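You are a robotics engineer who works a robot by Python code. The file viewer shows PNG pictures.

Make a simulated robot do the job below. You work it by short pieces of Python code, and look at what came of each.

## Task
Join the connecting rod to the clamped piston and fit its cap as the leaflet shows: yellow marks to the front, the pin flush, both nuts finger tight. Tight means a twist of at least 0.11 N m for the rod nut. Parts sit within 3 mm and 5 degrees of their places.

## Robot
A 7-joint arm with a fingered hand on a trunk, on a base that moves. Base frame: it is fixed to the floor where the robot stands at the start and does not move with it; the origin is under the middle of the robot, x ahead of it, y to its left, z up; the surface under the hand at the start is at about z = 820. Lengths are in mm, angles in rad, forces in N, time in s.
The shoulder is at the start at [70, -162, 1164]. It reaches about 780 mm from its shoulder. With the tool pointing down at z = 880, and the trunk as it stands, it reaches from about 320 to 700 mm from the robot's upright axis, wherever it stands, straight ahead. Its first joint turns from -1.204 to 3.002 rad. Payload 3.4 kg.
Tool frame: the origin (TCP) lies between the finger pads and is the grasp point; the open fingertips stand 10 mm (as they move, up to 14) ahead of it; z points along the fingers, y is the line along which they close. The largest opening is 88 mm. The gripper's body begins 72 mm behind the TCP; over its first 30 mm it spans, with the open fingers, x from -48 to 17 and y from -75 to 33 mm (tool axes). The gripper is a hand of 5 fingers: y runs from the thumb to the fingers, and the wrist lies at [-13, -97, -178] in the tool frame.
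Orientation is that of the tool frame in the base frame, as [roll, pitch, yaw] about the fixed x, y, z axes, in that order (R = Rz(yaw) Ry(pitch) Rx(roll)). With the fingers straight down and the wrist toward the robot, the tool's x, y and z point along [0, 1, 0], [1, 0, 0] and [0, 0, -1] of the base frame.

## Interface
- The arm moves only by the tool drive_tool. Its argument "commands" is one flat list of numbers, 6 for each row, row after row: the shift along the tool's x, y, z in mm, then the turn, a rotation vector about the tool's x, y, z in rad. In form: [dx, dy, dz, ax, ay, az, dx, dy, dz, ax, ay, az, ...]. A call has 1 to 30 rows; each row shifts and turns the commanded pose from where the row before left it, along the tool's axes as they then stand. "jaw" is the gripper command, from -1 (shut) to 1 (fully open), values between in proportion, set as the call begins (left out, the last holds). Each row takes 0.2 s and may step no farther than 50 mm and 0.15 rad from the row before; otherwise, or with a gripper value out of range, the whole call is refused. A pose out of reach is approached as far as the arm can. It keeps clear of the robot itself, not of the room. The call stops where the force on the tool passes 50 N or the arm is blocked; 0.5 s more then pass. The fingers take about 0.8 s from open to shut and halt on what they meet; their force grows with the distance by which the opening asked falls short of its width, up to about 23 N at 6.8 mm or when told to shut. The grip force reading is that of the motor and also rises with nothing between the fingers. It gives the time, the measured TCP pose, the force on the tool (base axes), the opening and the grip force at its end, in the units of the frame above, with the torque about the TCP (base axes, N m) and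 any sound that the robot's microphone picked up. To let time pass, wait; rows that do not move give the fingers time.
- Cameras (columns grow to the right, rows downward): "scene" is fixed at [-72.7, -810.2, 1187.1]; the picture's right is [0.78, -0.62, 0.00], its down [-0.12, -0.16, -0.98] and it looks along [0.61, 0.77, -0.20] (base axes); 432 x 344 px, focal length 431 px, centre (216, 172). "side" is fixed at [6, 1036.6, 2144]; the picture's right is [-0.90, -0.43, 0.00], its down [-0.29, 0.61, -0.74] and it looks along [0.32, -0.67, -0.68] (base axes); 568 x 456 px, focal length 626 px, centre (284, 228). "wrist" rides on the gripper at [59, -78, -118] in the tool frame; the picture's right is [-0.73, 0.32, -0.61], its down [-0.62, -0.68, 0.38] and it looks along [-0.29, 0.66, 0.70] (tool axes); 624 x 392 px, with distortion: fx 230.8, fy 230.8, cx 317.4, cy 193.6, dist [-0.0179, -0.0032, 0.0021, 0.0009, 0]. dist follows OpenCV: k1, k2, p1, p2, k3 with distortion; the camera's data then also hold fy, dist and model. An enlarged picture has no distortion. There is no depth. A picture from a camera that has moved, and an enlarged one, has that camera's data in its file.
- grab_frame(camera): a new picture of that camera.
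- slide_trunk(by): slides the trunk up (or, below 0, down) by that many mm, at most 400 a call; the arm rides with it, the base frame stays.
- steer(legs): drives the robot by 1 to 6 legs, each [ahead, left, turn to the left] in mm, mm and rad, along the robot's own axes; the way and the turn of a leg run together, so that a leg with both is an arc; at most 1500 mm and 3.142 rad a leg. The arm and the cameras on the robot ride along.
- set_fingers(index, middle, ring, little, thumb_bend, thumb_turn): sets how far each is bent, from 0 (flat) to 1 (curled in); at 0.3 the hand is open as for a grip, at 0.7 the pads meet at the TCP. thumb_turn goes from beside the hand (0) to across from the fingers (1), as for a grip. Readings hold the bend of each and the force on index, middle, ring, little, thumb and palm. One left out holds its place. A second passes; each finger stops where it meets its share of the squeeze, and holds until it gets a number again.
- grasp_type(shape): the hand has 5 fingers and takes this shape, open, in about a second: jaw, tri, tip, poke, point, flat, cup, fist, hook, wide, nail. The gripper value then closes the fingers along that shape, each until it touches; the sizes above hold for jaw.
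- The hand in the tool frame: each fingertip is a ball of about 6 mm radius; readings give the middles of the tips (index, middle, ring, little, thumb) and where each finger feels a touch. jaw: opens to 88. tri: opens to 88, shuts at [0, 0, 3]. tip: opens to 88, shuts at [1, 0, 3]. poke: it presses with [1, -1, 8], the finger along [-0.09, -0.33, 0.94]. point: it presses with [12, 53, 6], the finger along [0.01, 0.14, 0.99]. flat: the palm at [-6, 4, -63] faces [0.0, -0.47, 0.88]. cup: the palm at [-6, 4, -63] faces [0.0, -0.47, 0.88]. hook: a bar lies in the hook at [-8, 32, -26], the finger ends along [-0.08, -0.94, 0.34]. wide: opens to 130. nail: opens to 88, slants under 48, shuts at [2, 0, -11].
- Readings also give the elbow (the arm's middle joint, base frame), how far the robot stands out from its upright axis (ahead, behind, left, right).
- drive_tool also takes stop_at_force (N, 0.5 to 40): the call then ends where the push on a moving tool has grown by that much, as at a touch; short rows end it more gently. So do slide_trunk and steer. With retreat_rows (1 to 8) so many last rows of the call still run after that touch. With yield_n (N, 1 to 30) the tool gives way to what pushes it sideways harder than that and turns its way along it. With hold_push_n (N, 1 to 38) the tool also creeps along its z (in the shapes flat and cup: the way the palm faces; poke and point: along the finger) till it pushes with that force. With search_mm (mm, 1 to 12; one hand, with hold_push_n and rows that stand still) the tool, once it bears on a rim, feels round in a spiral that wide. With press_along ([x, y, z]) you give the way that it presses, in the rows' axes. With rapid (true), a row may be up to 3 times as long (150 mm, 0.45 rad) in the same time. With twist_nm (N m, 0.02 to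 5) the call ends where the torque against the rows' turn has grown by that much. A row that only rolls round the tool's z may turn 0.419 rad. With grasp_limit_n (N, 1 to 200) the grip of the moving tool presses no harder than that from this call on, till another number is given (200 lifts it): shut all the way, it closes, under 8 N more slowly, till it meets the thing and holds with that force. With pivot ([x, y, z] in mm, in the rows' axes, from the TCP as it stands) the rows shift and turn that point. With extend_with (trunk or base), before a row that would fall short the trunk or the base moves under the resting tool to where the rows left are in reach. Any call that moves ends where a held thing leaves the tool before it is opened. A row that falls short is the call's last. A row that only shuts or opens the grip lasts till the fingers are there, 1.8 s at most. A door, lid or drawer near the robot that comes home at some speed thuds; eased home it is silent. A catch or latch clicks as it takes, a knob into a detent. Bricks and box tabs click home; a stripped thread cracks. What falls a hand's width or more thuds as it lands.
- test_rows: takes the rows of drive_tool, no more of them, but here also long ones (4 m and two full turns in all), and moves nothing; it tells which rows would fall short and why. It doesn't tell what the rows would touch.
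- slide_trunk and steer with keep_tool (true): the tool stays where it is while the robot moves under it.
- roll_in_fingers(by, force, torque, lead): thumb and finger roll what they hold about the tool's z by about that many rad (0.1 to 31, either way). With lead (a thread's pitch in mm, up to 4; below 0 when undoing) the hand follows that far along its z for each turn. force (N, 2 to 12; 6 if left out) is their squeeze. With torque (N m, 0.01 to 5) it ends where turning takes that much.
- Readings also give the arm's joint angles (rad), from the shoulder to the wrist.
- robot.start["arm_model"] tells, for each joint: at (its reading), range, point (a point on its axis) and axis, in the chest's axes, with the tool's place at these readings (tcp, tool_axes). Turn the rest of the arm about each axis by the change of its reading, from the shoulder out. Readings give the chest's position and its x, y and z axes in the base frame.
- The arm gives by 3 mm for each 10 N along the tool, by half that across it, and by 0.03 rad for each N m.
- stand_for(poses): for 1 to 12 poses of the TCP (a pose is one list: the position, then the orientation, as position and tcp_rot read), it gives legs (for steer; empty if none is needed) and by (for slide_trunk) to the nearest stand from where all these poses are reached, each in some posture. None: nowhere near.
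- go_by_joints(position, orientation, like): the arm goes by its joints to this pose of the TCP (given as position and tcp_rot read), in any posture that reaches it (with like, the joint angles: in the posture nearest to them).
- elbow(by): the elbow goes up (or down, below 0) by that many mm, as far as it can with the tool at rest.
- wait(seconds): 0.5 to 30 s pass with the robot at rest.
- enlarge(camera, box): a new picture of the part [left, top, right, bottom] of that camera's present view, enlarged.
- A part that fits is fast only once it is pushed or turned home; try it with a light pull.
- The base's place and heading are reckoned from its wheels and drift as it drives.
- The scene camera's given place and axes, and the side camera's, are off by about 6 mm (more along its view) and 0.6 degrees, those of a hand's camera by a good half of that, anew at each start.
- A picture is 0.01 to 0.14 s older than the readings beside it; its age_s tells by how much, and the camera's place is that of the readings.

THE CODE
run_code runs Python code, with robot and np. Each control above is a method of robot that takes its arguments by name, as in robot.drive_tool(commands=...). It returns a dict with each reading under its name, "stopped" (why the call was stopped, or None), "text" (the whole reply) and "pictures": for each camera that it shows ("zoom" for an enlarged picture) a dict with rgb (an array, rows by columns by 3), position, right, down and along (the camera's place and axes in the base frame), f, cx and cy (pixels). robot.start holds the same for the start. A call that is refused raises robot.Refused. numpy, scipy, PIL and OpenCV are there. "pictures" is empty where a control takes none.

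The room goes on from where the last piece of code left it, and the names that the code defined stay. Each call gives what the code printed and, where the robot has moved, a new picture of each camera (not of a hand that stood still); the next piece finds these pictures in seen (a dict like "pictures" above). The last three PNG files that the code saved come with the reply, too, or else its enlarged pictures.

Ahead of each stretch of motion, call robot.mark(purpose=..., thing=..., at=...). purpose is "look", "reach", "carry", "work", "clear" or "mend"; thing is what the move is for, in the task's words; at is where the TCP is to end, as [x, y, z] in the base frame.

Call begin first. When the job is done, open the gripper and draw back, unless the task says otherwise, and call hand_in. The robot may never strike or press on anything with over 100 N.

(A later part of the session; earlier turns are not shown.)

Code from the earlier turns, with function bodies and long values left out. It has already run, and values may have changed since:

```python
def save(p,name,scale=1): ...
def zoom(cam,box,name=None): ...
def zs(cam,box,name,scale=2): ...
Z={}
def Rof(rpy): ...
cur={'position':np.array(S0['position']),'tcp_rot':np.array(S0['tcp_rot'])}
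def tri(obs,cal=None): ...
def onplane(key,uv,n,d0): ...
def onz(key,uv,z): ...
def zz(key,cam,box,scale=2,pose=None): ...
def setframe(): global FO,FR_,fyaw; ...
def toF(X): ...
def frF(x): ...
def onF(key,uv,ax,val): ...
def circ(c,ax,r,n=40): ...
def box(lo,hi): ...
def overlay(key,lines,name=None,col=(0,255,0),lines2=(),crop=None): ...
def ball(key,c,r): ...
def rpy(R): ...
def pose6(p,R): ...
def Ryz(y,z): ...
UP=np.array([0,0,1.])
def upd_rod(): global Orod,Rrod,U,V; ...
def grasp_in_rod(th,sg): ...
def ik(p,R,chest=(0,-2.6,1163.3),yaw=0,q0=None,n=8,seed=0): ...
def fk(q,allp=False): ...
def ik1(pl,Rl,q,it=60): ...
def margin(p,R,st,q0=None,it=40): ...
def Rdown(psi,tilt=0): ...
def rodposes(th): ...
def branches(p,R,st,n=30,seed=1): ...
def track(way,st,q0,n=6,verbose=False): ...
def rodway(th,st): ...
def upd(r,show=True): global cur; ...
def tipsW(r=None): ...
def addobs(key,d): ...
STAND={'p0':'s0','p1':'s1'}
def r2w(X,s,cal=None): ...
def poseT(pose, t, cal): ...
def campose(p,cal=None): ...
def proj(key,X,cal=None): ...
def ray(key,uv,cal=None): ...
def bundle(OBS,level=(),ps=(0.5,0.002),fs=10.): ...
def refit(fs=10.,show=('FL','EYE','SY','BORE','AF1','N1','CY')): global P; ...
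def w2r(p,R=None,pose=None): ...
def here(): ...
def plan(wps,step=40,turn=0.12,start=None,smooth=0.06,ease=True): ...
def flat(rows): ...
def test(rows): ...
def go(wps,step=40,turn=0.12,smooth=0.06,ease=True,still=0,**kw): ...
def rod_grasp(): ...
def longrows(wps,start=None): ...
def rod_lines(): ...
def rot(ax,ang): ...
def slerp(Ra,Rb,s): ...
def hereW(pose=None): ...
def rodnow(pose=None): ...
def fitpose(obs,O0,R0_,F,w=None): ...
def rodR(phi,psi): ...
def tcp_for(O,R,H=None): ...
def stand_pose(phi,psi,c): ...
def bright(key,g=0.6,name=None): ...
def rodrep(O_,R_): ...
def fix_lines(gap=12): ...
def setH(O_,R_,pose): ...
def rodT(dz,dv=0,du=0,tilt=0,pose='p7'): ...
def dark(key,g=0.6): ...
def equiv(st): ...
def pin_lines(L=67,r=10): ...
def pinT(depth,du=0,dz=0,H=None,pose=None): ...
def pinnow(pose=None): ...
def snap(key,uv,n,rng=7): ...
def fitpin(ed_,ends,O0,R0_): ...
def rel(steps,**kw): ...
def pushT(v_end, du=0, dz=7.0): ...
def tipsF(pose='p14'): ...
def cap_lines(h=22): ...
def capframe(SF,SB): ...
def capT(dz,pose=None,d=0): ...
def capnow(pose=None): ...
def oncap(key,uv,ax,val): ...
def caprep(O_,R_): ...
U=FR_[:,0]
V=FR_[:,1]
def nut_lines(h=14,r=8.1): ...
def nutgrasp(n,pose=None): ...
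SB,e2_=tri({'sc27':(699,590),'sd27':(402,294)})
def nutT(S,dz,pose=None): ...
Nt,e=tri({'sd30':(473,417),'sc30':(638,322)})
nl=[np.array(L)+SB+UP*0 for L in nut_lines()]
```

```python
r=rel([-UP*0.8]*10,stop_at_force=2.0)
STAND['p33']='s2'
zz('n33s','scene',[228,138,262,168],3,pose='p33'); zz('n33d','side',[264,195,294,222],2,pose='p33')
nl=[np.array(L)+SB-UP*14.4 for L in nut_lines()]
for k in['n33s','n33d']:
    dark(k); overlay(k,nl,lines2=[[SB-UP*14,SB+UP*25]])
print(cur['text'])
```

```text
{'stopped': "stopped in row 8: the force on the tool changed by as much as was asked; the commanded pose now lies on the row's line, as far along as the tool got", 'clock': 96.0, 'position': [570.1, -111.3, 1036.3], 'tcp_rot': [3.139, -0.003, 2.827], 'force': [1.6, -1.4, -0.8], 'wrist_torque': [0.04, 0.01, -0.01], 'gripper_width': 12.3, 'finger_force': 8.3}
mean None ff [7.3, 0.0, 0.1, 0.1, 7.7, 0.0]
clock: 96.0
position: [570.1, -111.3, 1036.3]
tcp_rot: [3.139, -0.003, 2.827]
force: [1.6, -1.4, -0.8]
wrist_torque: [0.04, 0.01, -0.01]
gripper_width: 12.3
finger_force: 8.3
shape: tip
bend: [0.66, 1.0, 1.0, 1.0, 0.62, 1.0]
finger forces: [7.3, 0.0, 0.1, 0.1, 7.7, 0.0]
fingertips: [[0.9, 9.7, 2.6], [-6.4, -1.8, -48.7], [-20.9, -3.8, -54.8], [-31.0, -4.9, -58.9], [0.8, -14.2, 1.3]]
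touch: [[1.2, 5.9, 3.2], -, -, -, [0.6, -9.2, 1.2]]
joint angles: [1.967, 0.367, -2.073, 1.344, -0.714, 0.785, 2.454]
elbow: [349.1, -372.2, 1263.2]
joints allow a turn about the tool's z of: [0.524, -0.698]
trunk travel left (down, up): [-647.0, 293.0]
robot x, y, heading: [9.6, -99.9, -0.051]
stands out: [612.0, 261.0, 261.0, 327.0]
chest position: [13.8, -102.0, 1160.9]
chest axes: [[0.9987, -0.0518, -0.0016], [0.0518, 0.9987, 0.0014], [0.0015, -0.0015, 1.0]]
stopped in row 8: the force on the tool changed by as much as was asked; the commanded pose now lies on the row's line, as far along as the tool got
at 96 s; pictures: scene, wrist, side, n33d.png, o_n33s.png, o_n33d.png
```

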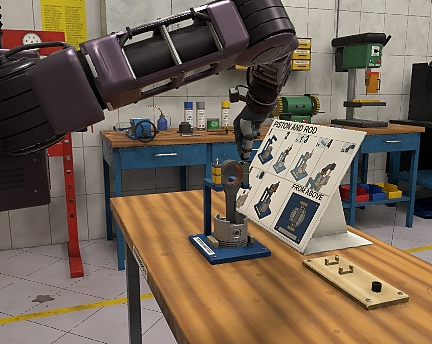

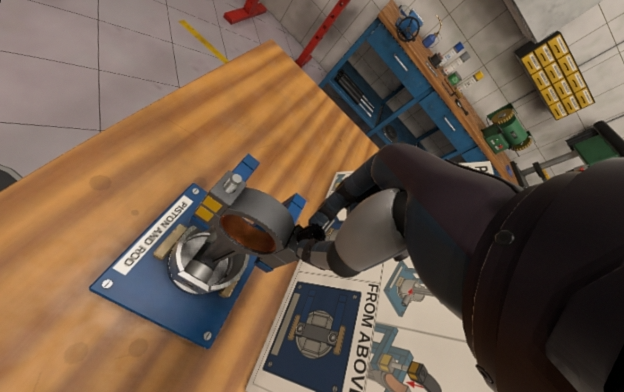

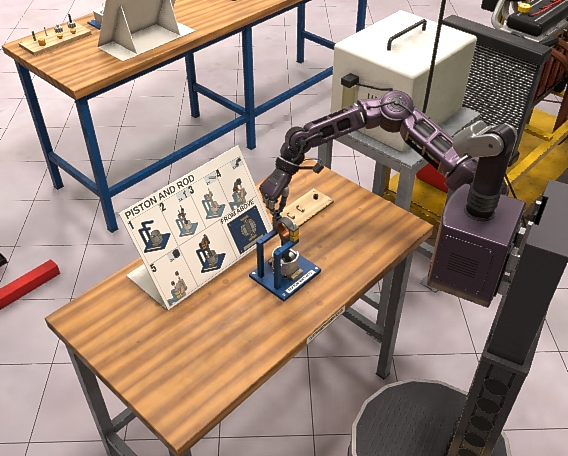

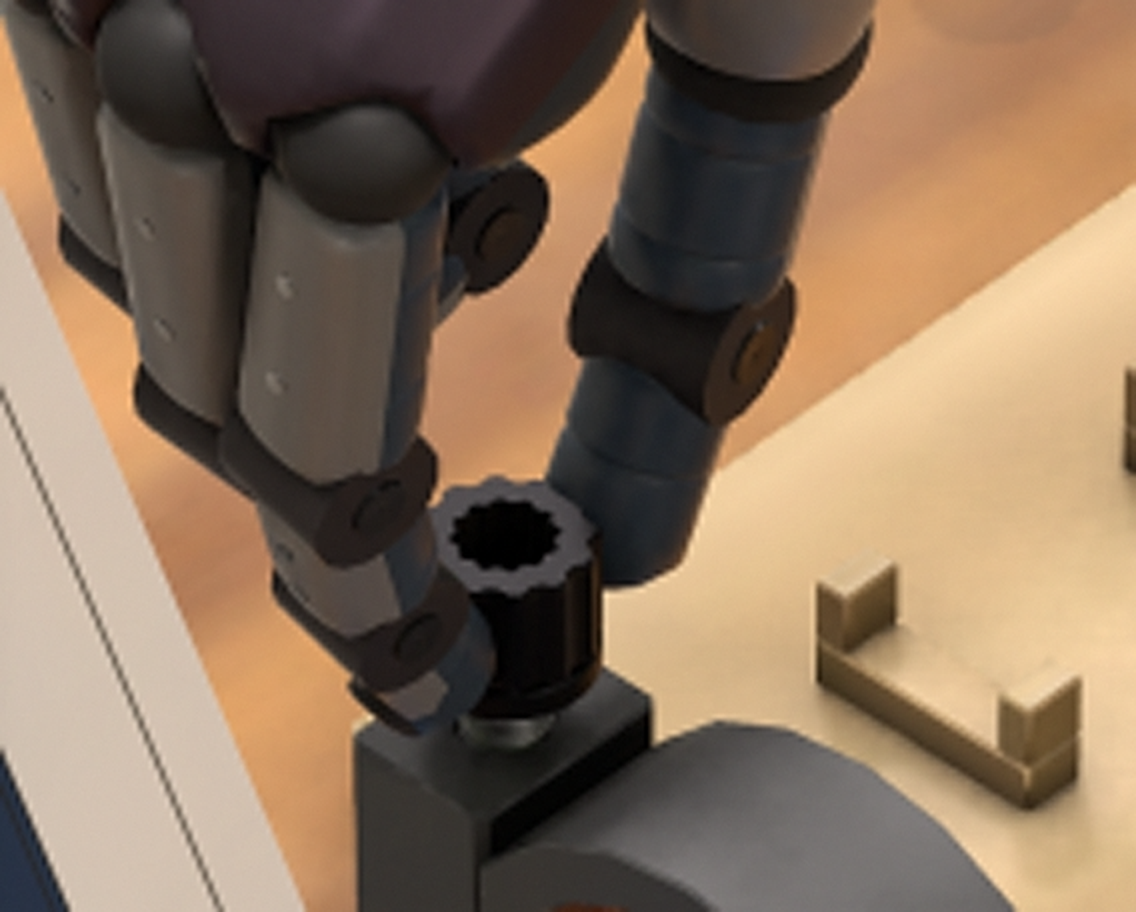

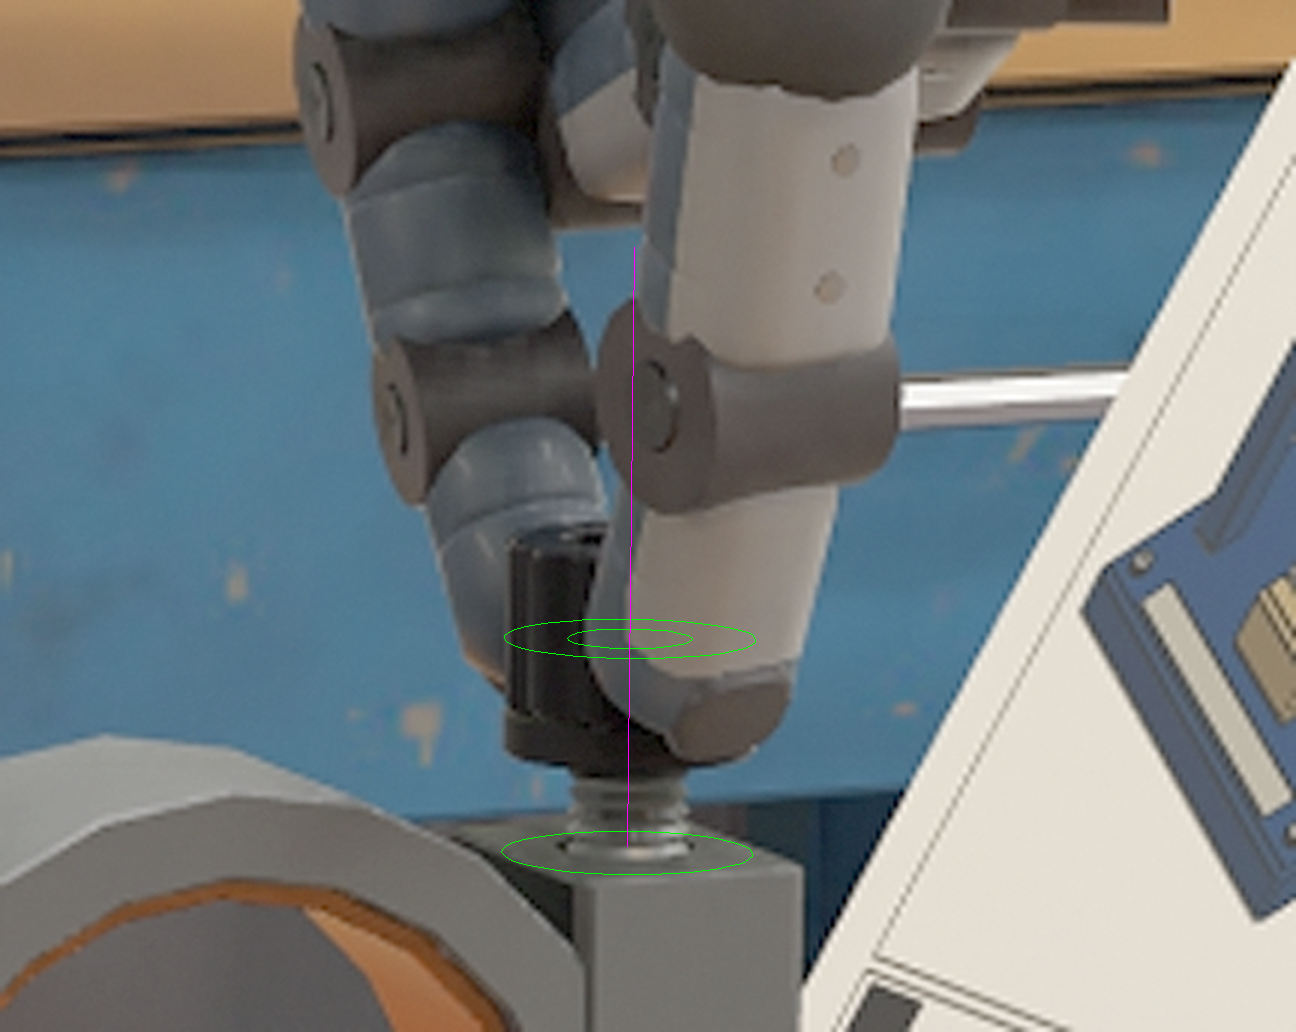

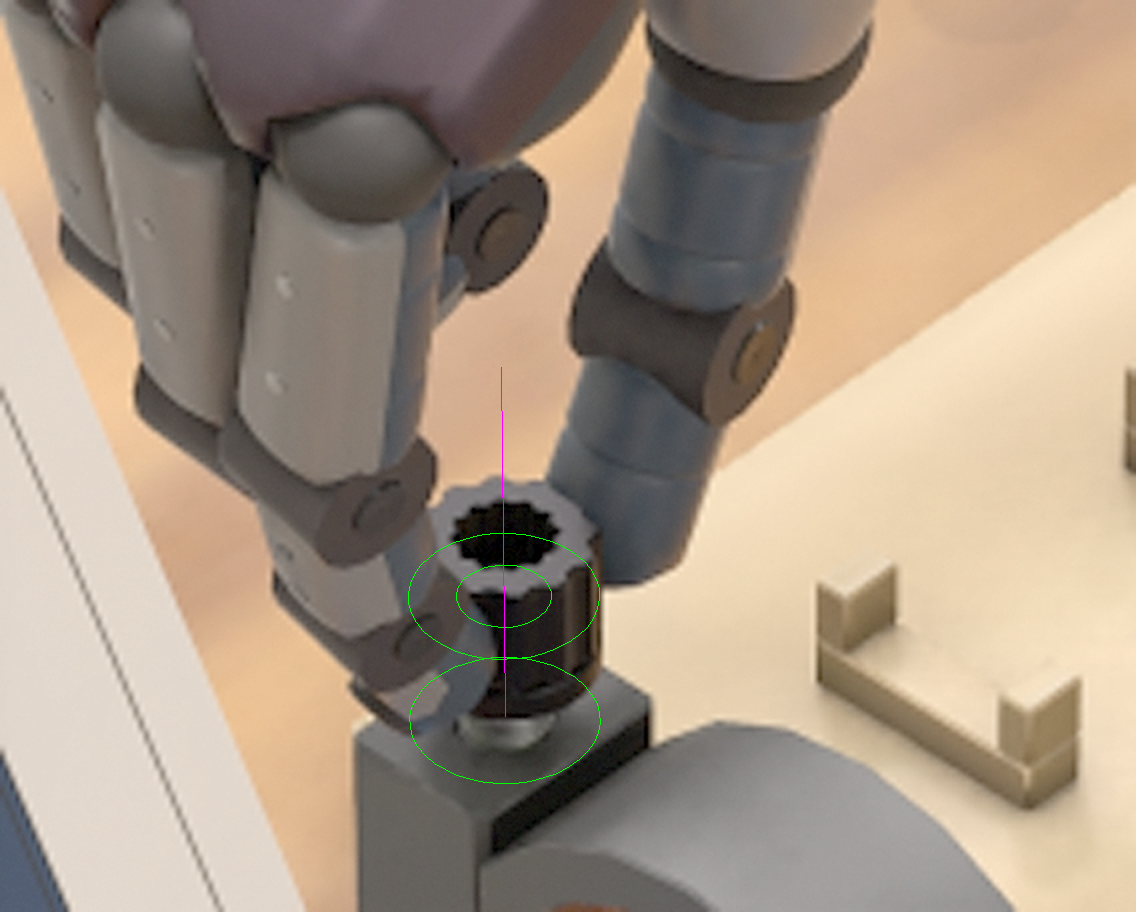

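```python
r=rel([np.array([0.45,-0.3,-0.3])]+[-UP*0.5]*9,stop_at_force=2.5)
STAND['p34']='s2'
zz('n34s','scene',[228,138,262,168],3,pose='p34'); zz('n34d','side',[264,195,294,222],2,pose='p34')
nl=[np.array(L)+SB-UP*14.4 for L in nut_lines()]
for k in['n34s','n34d']:
    dark(k); overlay(k,nl,lines2=[[SB-UP*14,SB+UP*25]])
print(cur['text'])
```

```text
{'stopped': "stopped in row 5: the force on the tool changed by as much as was asked; the commanded pose now lies on the row's line, as far along as the tool got", 'clock': 97.5, 'position': [570.1, -111.1, 1036.1], 'tcp_rot': [3.139, -0.003, 2.827], 'force': [2.8, -1.0, 0.9], 'wrist_torque': [0.0, 0.01, 0.02], 'gripper_width': 12.7, 'finger_force': 7.8}
mean None ff [7.4, 0.0, 0.0, 0.0, 7.7, 0.0]
clock: 97.5
position: [570.1, -111.1, 1036.1]
tcp_rot: [3.139, -0.003, 2.827]
force: [2.8, -1.0, 0.9]
wrist_torque: [0.0, 0.01, 0.02]
gripper_width: 12.7
finger_force: 7.8
shape: tip
bend: [0.67, 1.0, 1.0, 1.0, 0.62, 1.0]
finger forces: [7.4, 0.0, 0.0, 0.0, 7.7, 0.0]
fingertips: [[0.9, 9.7, 2.6], [-6.4, -1.8, -48.7], [-20.9, -3.8, -54.8], [-31.0, -4.9, -58.9], [0.8, -14.2, 1.3]]
touch: [[1.4, 6.0, 3.3], -, -, -, [0.5, -10.1, 1.3]]
joint angles: [1.965, 0.367, -2.073, 1.344, -0.714, 0.785, 2.454]
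elbow: [349.1, -372.2, 1263.2]
joints allow a turn about the tool's z of: [0.524, -0.698]
trunk travel left (down, up): [-647.0, 293.0]
robot x, y, heading: [9.6, -99.9, -0.051]
stands out: [612.0, 261.0, 261.0, 327.0]
chest position: [13.7, -102.0, 1160.9]
chest axes: [[0.9987, -0.0518, -0.0015], [0.0518, 0.9987, 0.0014], [0.0014, -0.0015, 1.0]]
stopped in row 5: the force on the tool changed by as much as was asked; the commanded pose now lies on the row's line, as far along as the tool got
at 98 s; pictures: scene, wrist, side, n34d.png, o_n34s.png, o_n34d.png
```

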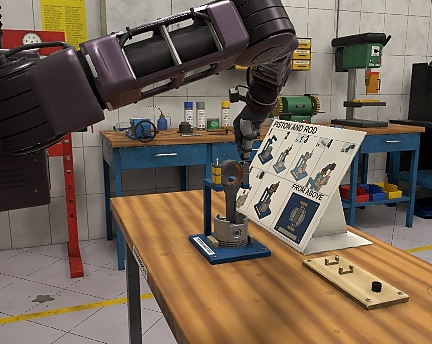

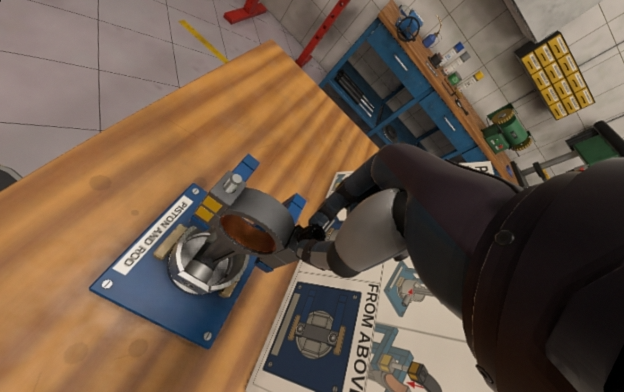

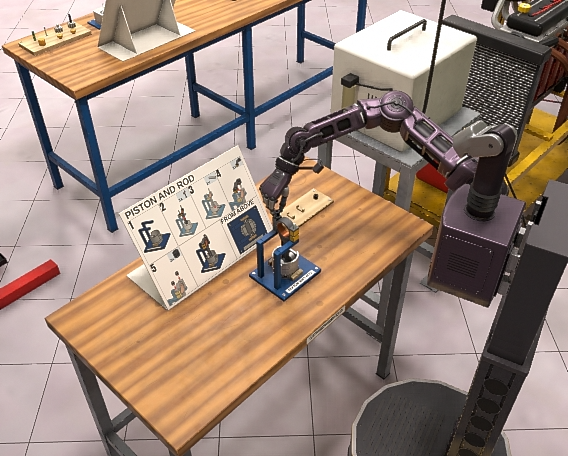

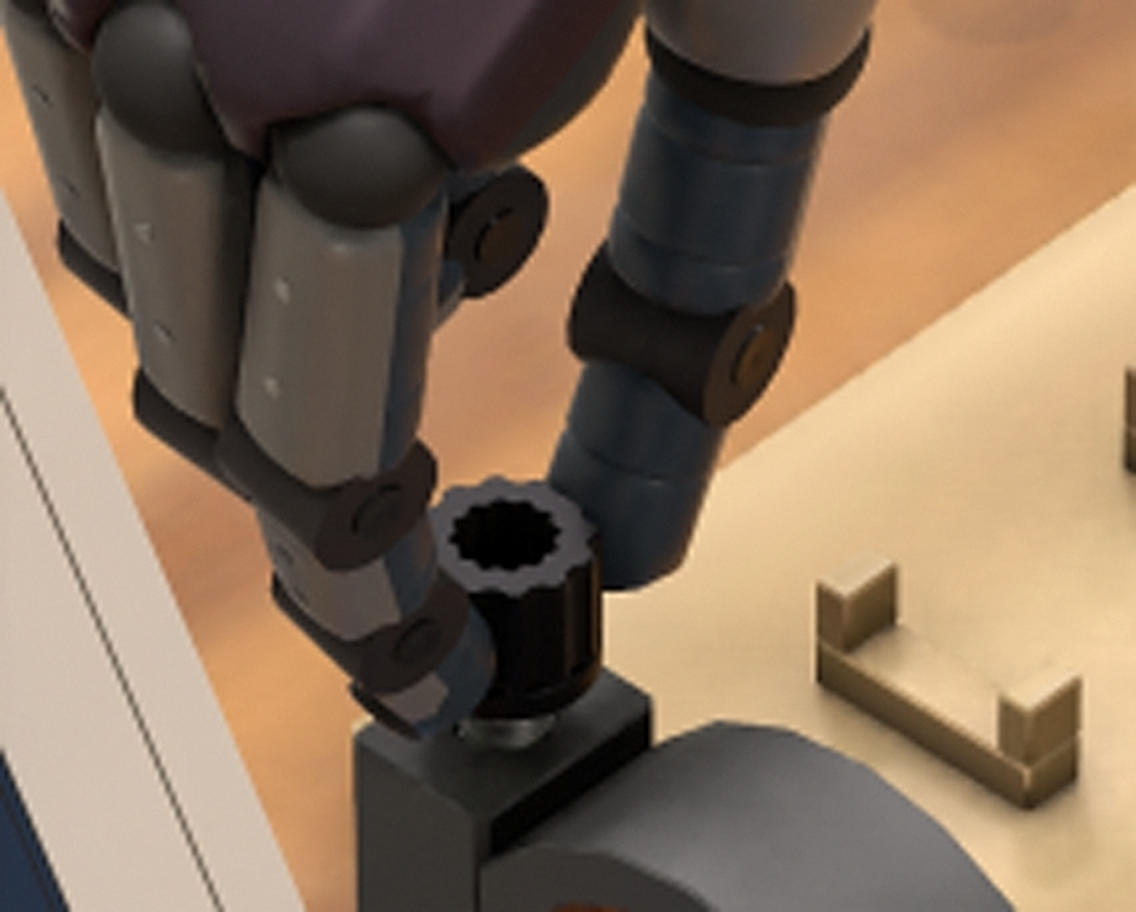

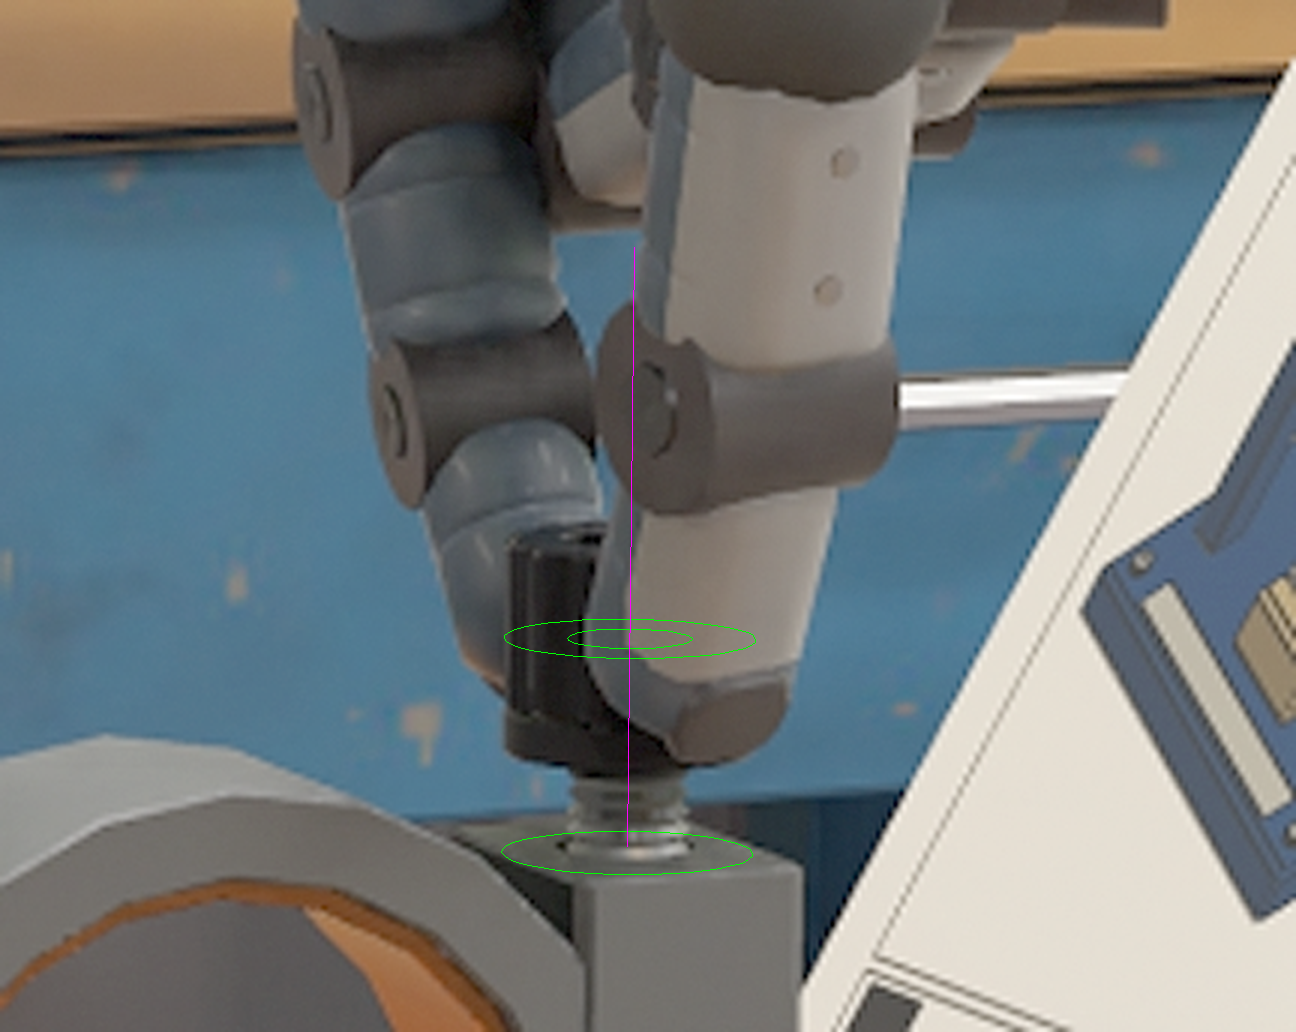

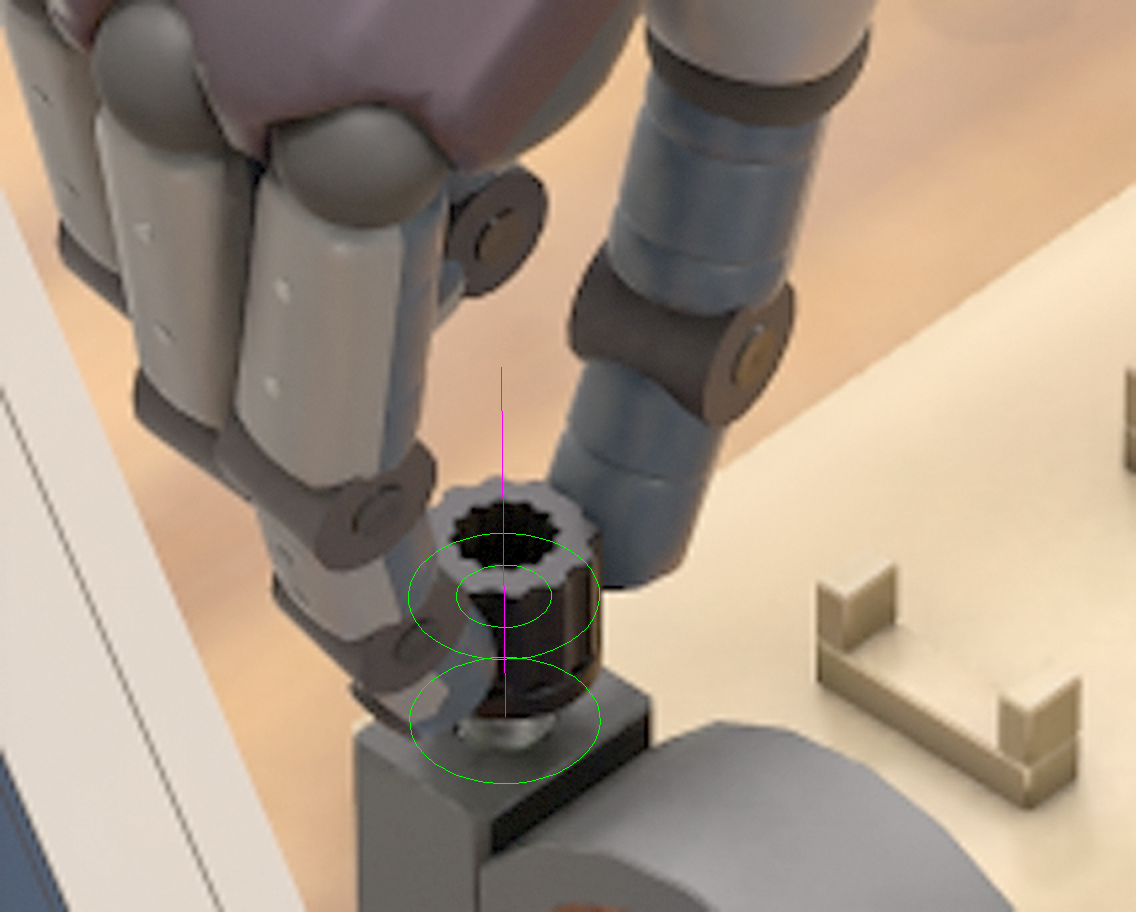

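```python
robot.mark(purpose='work',thing='rod nut',at=[571,-111,1030])
r=rel([np.array([0.95,-0.3,0]),np.zeros(3),np.zeros(3),np.zeros(3)])
print(cur['text'])
```

```text
{'stopped': None, 'clock': 98.4, 'position': [570.1, -109.7, 1036.2], 'tcp_rot': [3.139, -0.003, 2.827], 'force': [-1.3, -0.6, 1.9], 'wrist_torque': [0.01, 0.0, 0.02], 'gripper_width': 10.6, 'finger_force': 7.4}
mean [-0.62, -0.71, 1.12] ff [6.6, 0.0, 0.1, 0.0, 7.4, 0.0]
clock: 98.4
position: [570.1, -109.7, 1036.2]
tcp_rot: [3.139, -0.003, 2.827]
force: [-1.3, -0.6, 1.9]
mean force: [-0.62, -0.71, 1.12]
wrist_torque: [0.01, 0.0, 0.02]
gripper_width: 10.6
finger_force: 7.4
shape: tip
bend: [0.66, 1.0, 1.0, 1.0, 0.63, 1.0]
finger forces: [6.6, 0.0, 0.1, 0.0, 7.4, 0.0]
fingertips: [[1.0, 9.2, 4.5], [-6.4, -1.8, -48.7], [-20.9, -3.8, -54.8], [-31.0, -4.9, -58.9], [0.8, -14.2, 1.3]]
touch: [[0.8, 6.2, 4.1], -, -, -, [0.8, -11.2, 1.6]]
joint angles: [1.96, 0.363, -2.07, 1.332, -0.71, 0.792, 2.447]
elbow: [347.6, -364.1, 1263.2]
joints allow a turn about the tool's z of: [0.524, -0.698]
trunk travel left (down, up): [-647.0, 293.0]
robot x, y, heading: [9.6, -99.9, -0.051]
stands out: [613.0, 261.0, 261.0, 326.0]
chest position: [12.7, -101.5, 1160.9]
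chest axes: [[0.9987, -0.0518, -0.0005], [0.0518, 0.9987, 0.0013], [0.0005, -0.0014, 1.0]]
at 98 s; pictures: scene, wrist, side
```

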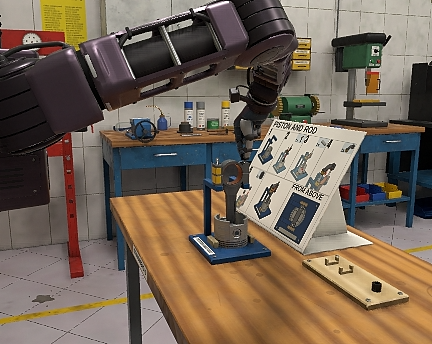

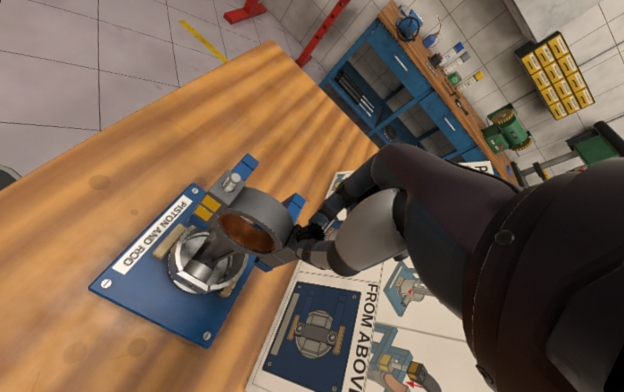

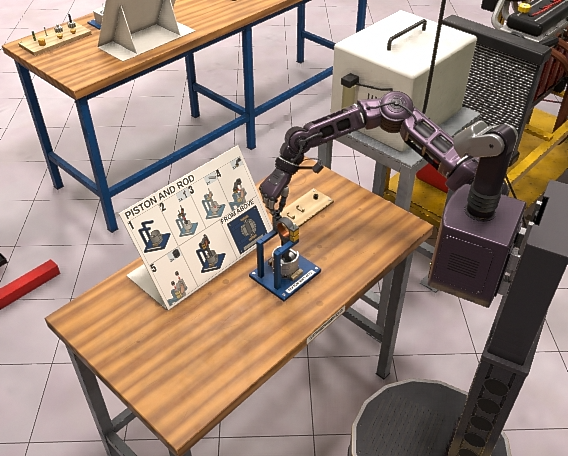

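```python
r=upd(robot.roll_in_fingers(by=12.6,lead=1.1,torque=0.15,force=6))
print(r['text'])
STAND['p35']='s2'
zz('n35s','scene',[228,138,262,168],3,pose='p35'); zz('n35d','side',[264,195,294,222],2,pose='p35')
for k in['n35s','n35d']:
    dark(k); overlay(k,nl,lines2=[[SB-UP*14,SB+UP*25]])
```

```text
{'stopped': None, 'clock': 136.4, 'position': [570.4, -111.0, 1033.6], 'tcp_rot': [3.139, -0.003, 2.827], 'force': [0.0, 0.0, -0.7], 'wrist_torque': [0.01, 0.0, 0.0], 'gripper_width': 17.6, 'finger_force': 0.0}
clock: 136.4
position: [570.4, -111.0, 1033.6]
tcp_rot: [3.139, -0.003, 2.827]
force: [0.0, 0.0, -0.7]
wrist_torque: [0.01, 0.0, 0.0]
gripper_width: 17.6
finger_force: 0.0
shape: tip
bend: [0.62, 0.96, 0.97, 0.98, 0.61, 1.0]
finger forces: [0.1, 0.1, 0.0, 0.0, 0.1, 0.0]
fingertips: [[4.3, 14.0, 4.5], [-6.8, -2.5, -43.3], [-21.0, -5.1, -48.2], [-30.8, -6.4, -54.4], [-4.1, -16.4, 2.8]]
joint angles: [1.958, 0.363, -2.072, 1.333, -0.712, 0.787, 2.447]
elbow: [347.7, -366.9, 1260.2]
trunk travel left (down, up): [-647.0, 293.0]
robot x, y, heading: [9.6, -99.9, -0.051]
stands out: [614.0, 261.0, 261.0, 326.0]
chest position: [14.0, -101.2, 1160.4]
chest axes: [[0.9987, -0.0518, -0.0012], [0.0518, 0.9987, 0.0012], [0.0011, -0.0012, 1.0]]
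fingers rolled: 12.723
strokes: 19
at 136 s; pictures: scene, wrist, side, n35d.png, o_n35s.png, o_n35d.png
```

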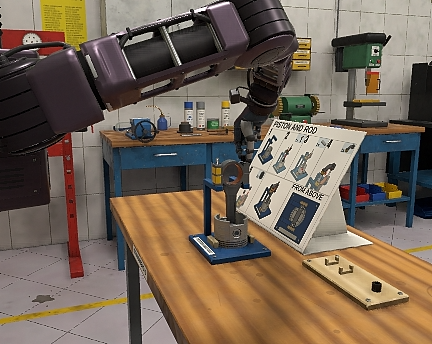

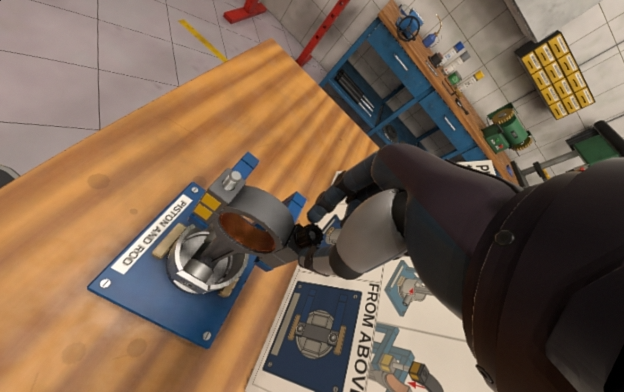

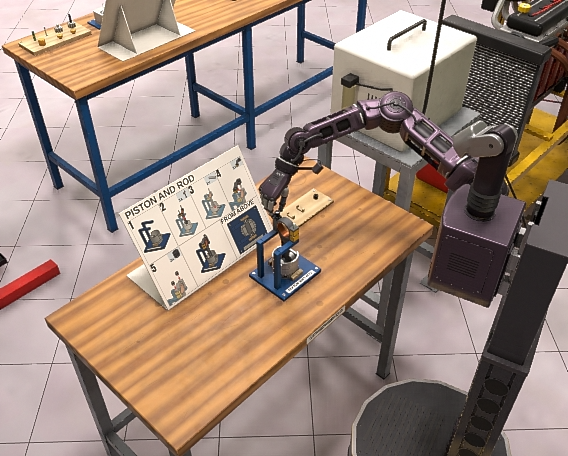

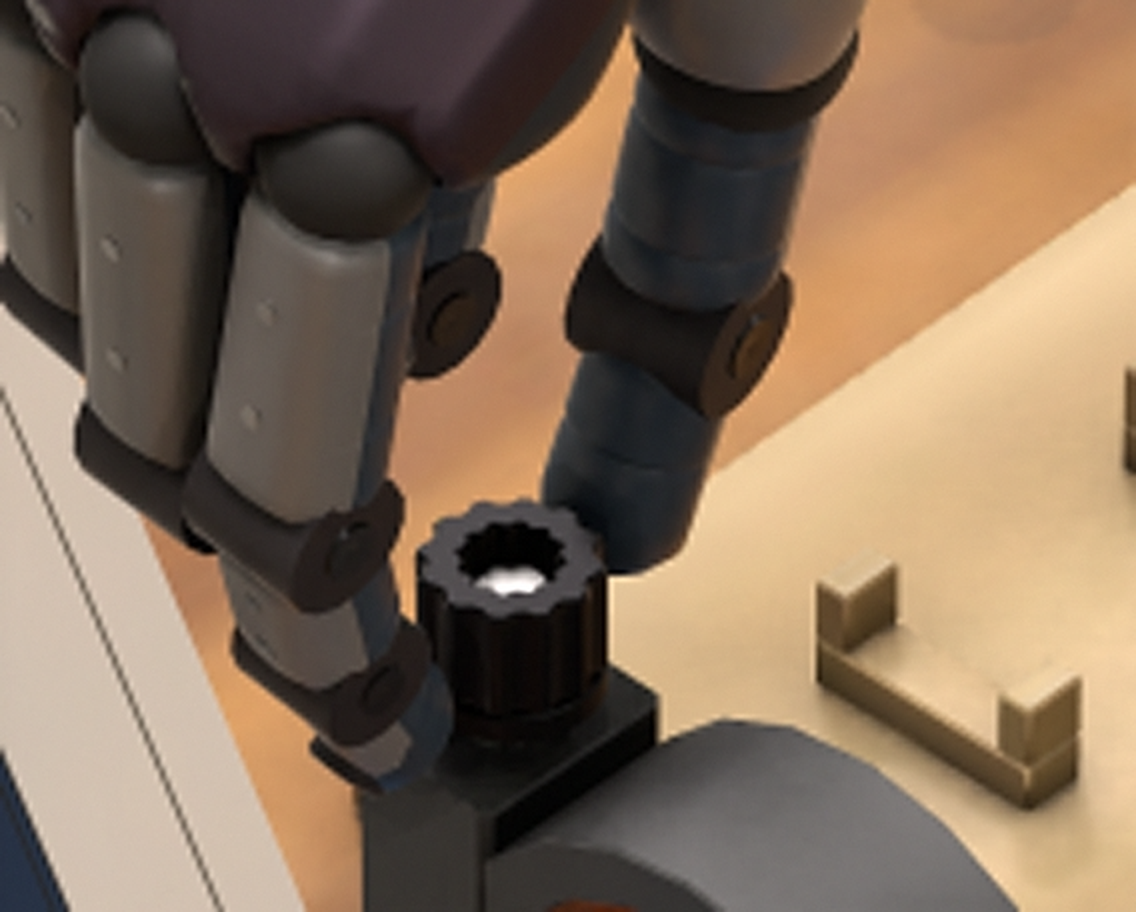

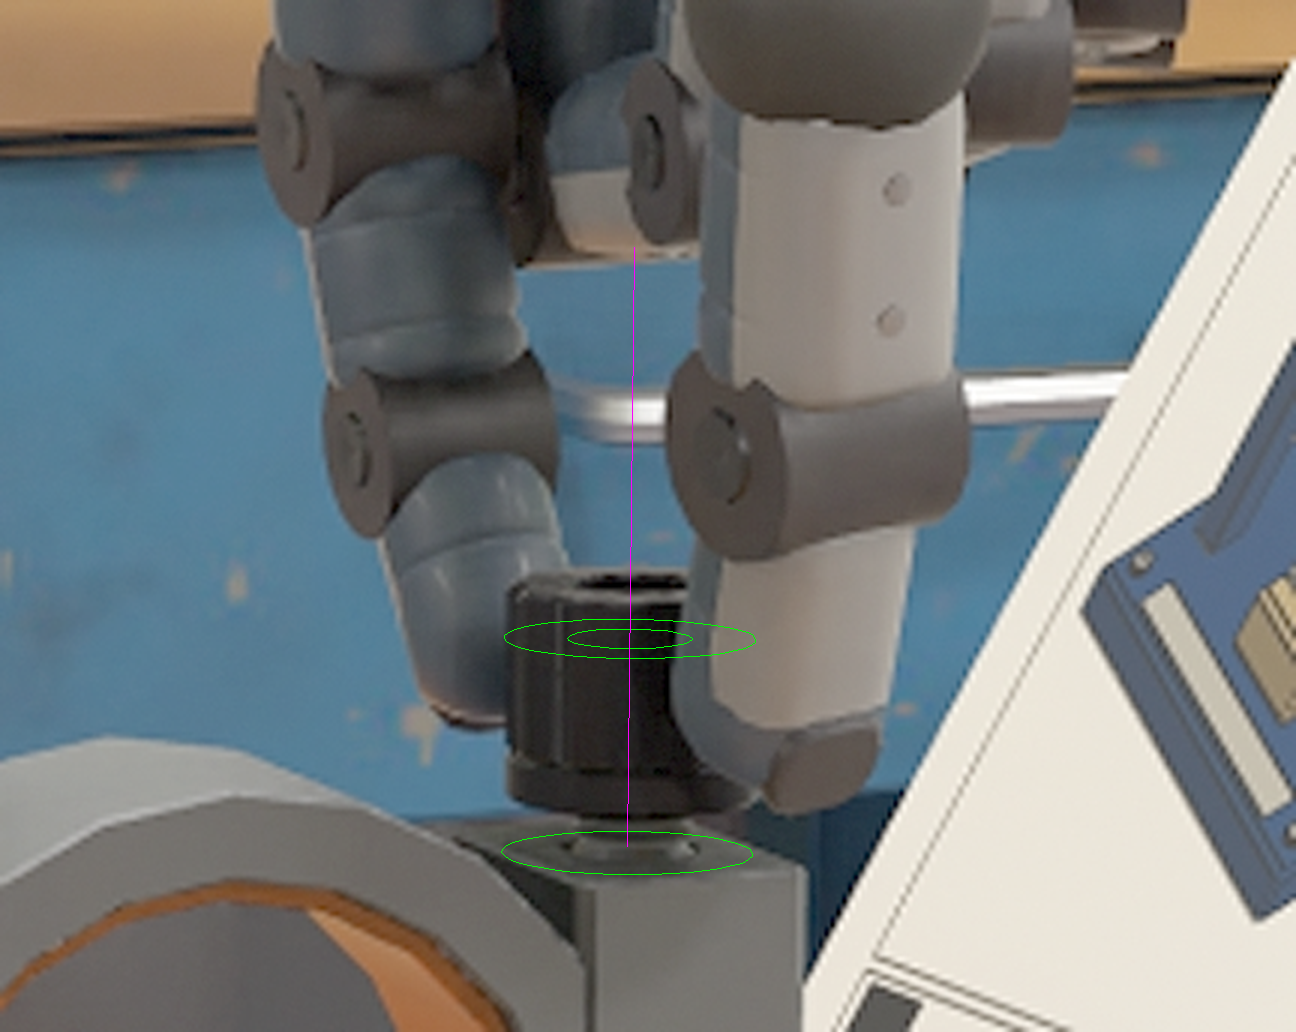

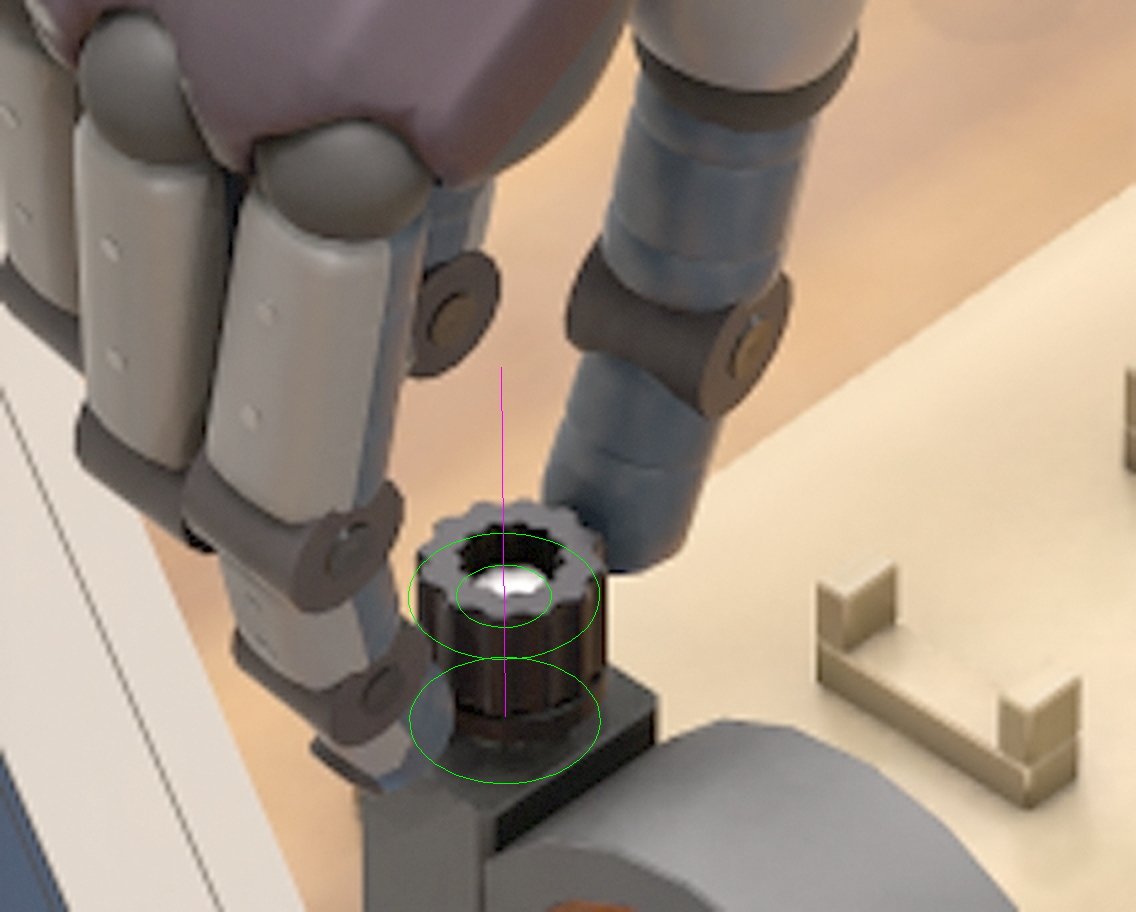

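```python
r=upd(robot.roll_in_fingers(by=31,lead=1.1,torque=0.16,force=6))
print(r['text'])
STAND['p36']='s2'
zz('n36s','scene',[228,138,262,168],3,pose='p36'); zz('n36d','side',[264,195,294,222],2,pose='p36')
for k in['n36s','n36d']:
    dark(k); overlay(k,nl,lines2=[[SB-UP*14,SB+UP*25]])
```

```text
{'stopped': None, 'clock': 197.6, 'position': [570.1, -110.4, 1029.6], 'tcp_rot': [3.139, -0.003, 2.827], 'force': [-0.2, -0.4, 0.4], 'wrist_torque': [-0.02, 0.0, -0.01], 'gripper_width': 19.5, 'finger_force': 0.1}
clock: 197.6
position: [570.1, -110.4, 1029.6]
tcp_rot: [3.139, -0.003, 2.827]
force: [-0.2, -0.4, 0.4]
mean force: [0.76, -1.12, 0.25]
wrist_torque: [-0.02, 0.0, -0.01]
gripper_width: 19.5
finger_force: 0.1
shape: tip
bend: [0.61, 0.95, 0.96, 0.98, 0.61, 1.0]
finger forces: [0.1, 0.1, 0.0, 0.1, 0.1, 0.0]
fingertips: [[-0.2, 15.0, 2.9], [-6.8, -2.5, -43.3], [-20.9, -5.7, -48.5], [-29.9, -7.0, -54.4], [0.2, -16.8, 2.1]]
joint angles: [1.951, 0.363, -2.075, 1.335, -0.716, 0.78, 2.445]
elbow: [350.0, -366.0, 1260.9]
trunk travel left (down, up): [-647.0, 293.0]
robot x, y, heading: [9.5, -99.9, -0.051]
stands out: [614.0, 261.0, 261.0, 326.0]
chest position: [13.9, -101.2, 1160.3]
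chest axes: [[0.9987, -0.0518, -0.0012], [0.0518, 0.9987, 0.0012], [0.0011, -0.0013, 1.0]]
fingers rolled: 18.309
strokes: 30
at 198 s; pictures: scene, wrist, side, n36d.png, o_n36s.png, o_n36d.png
```

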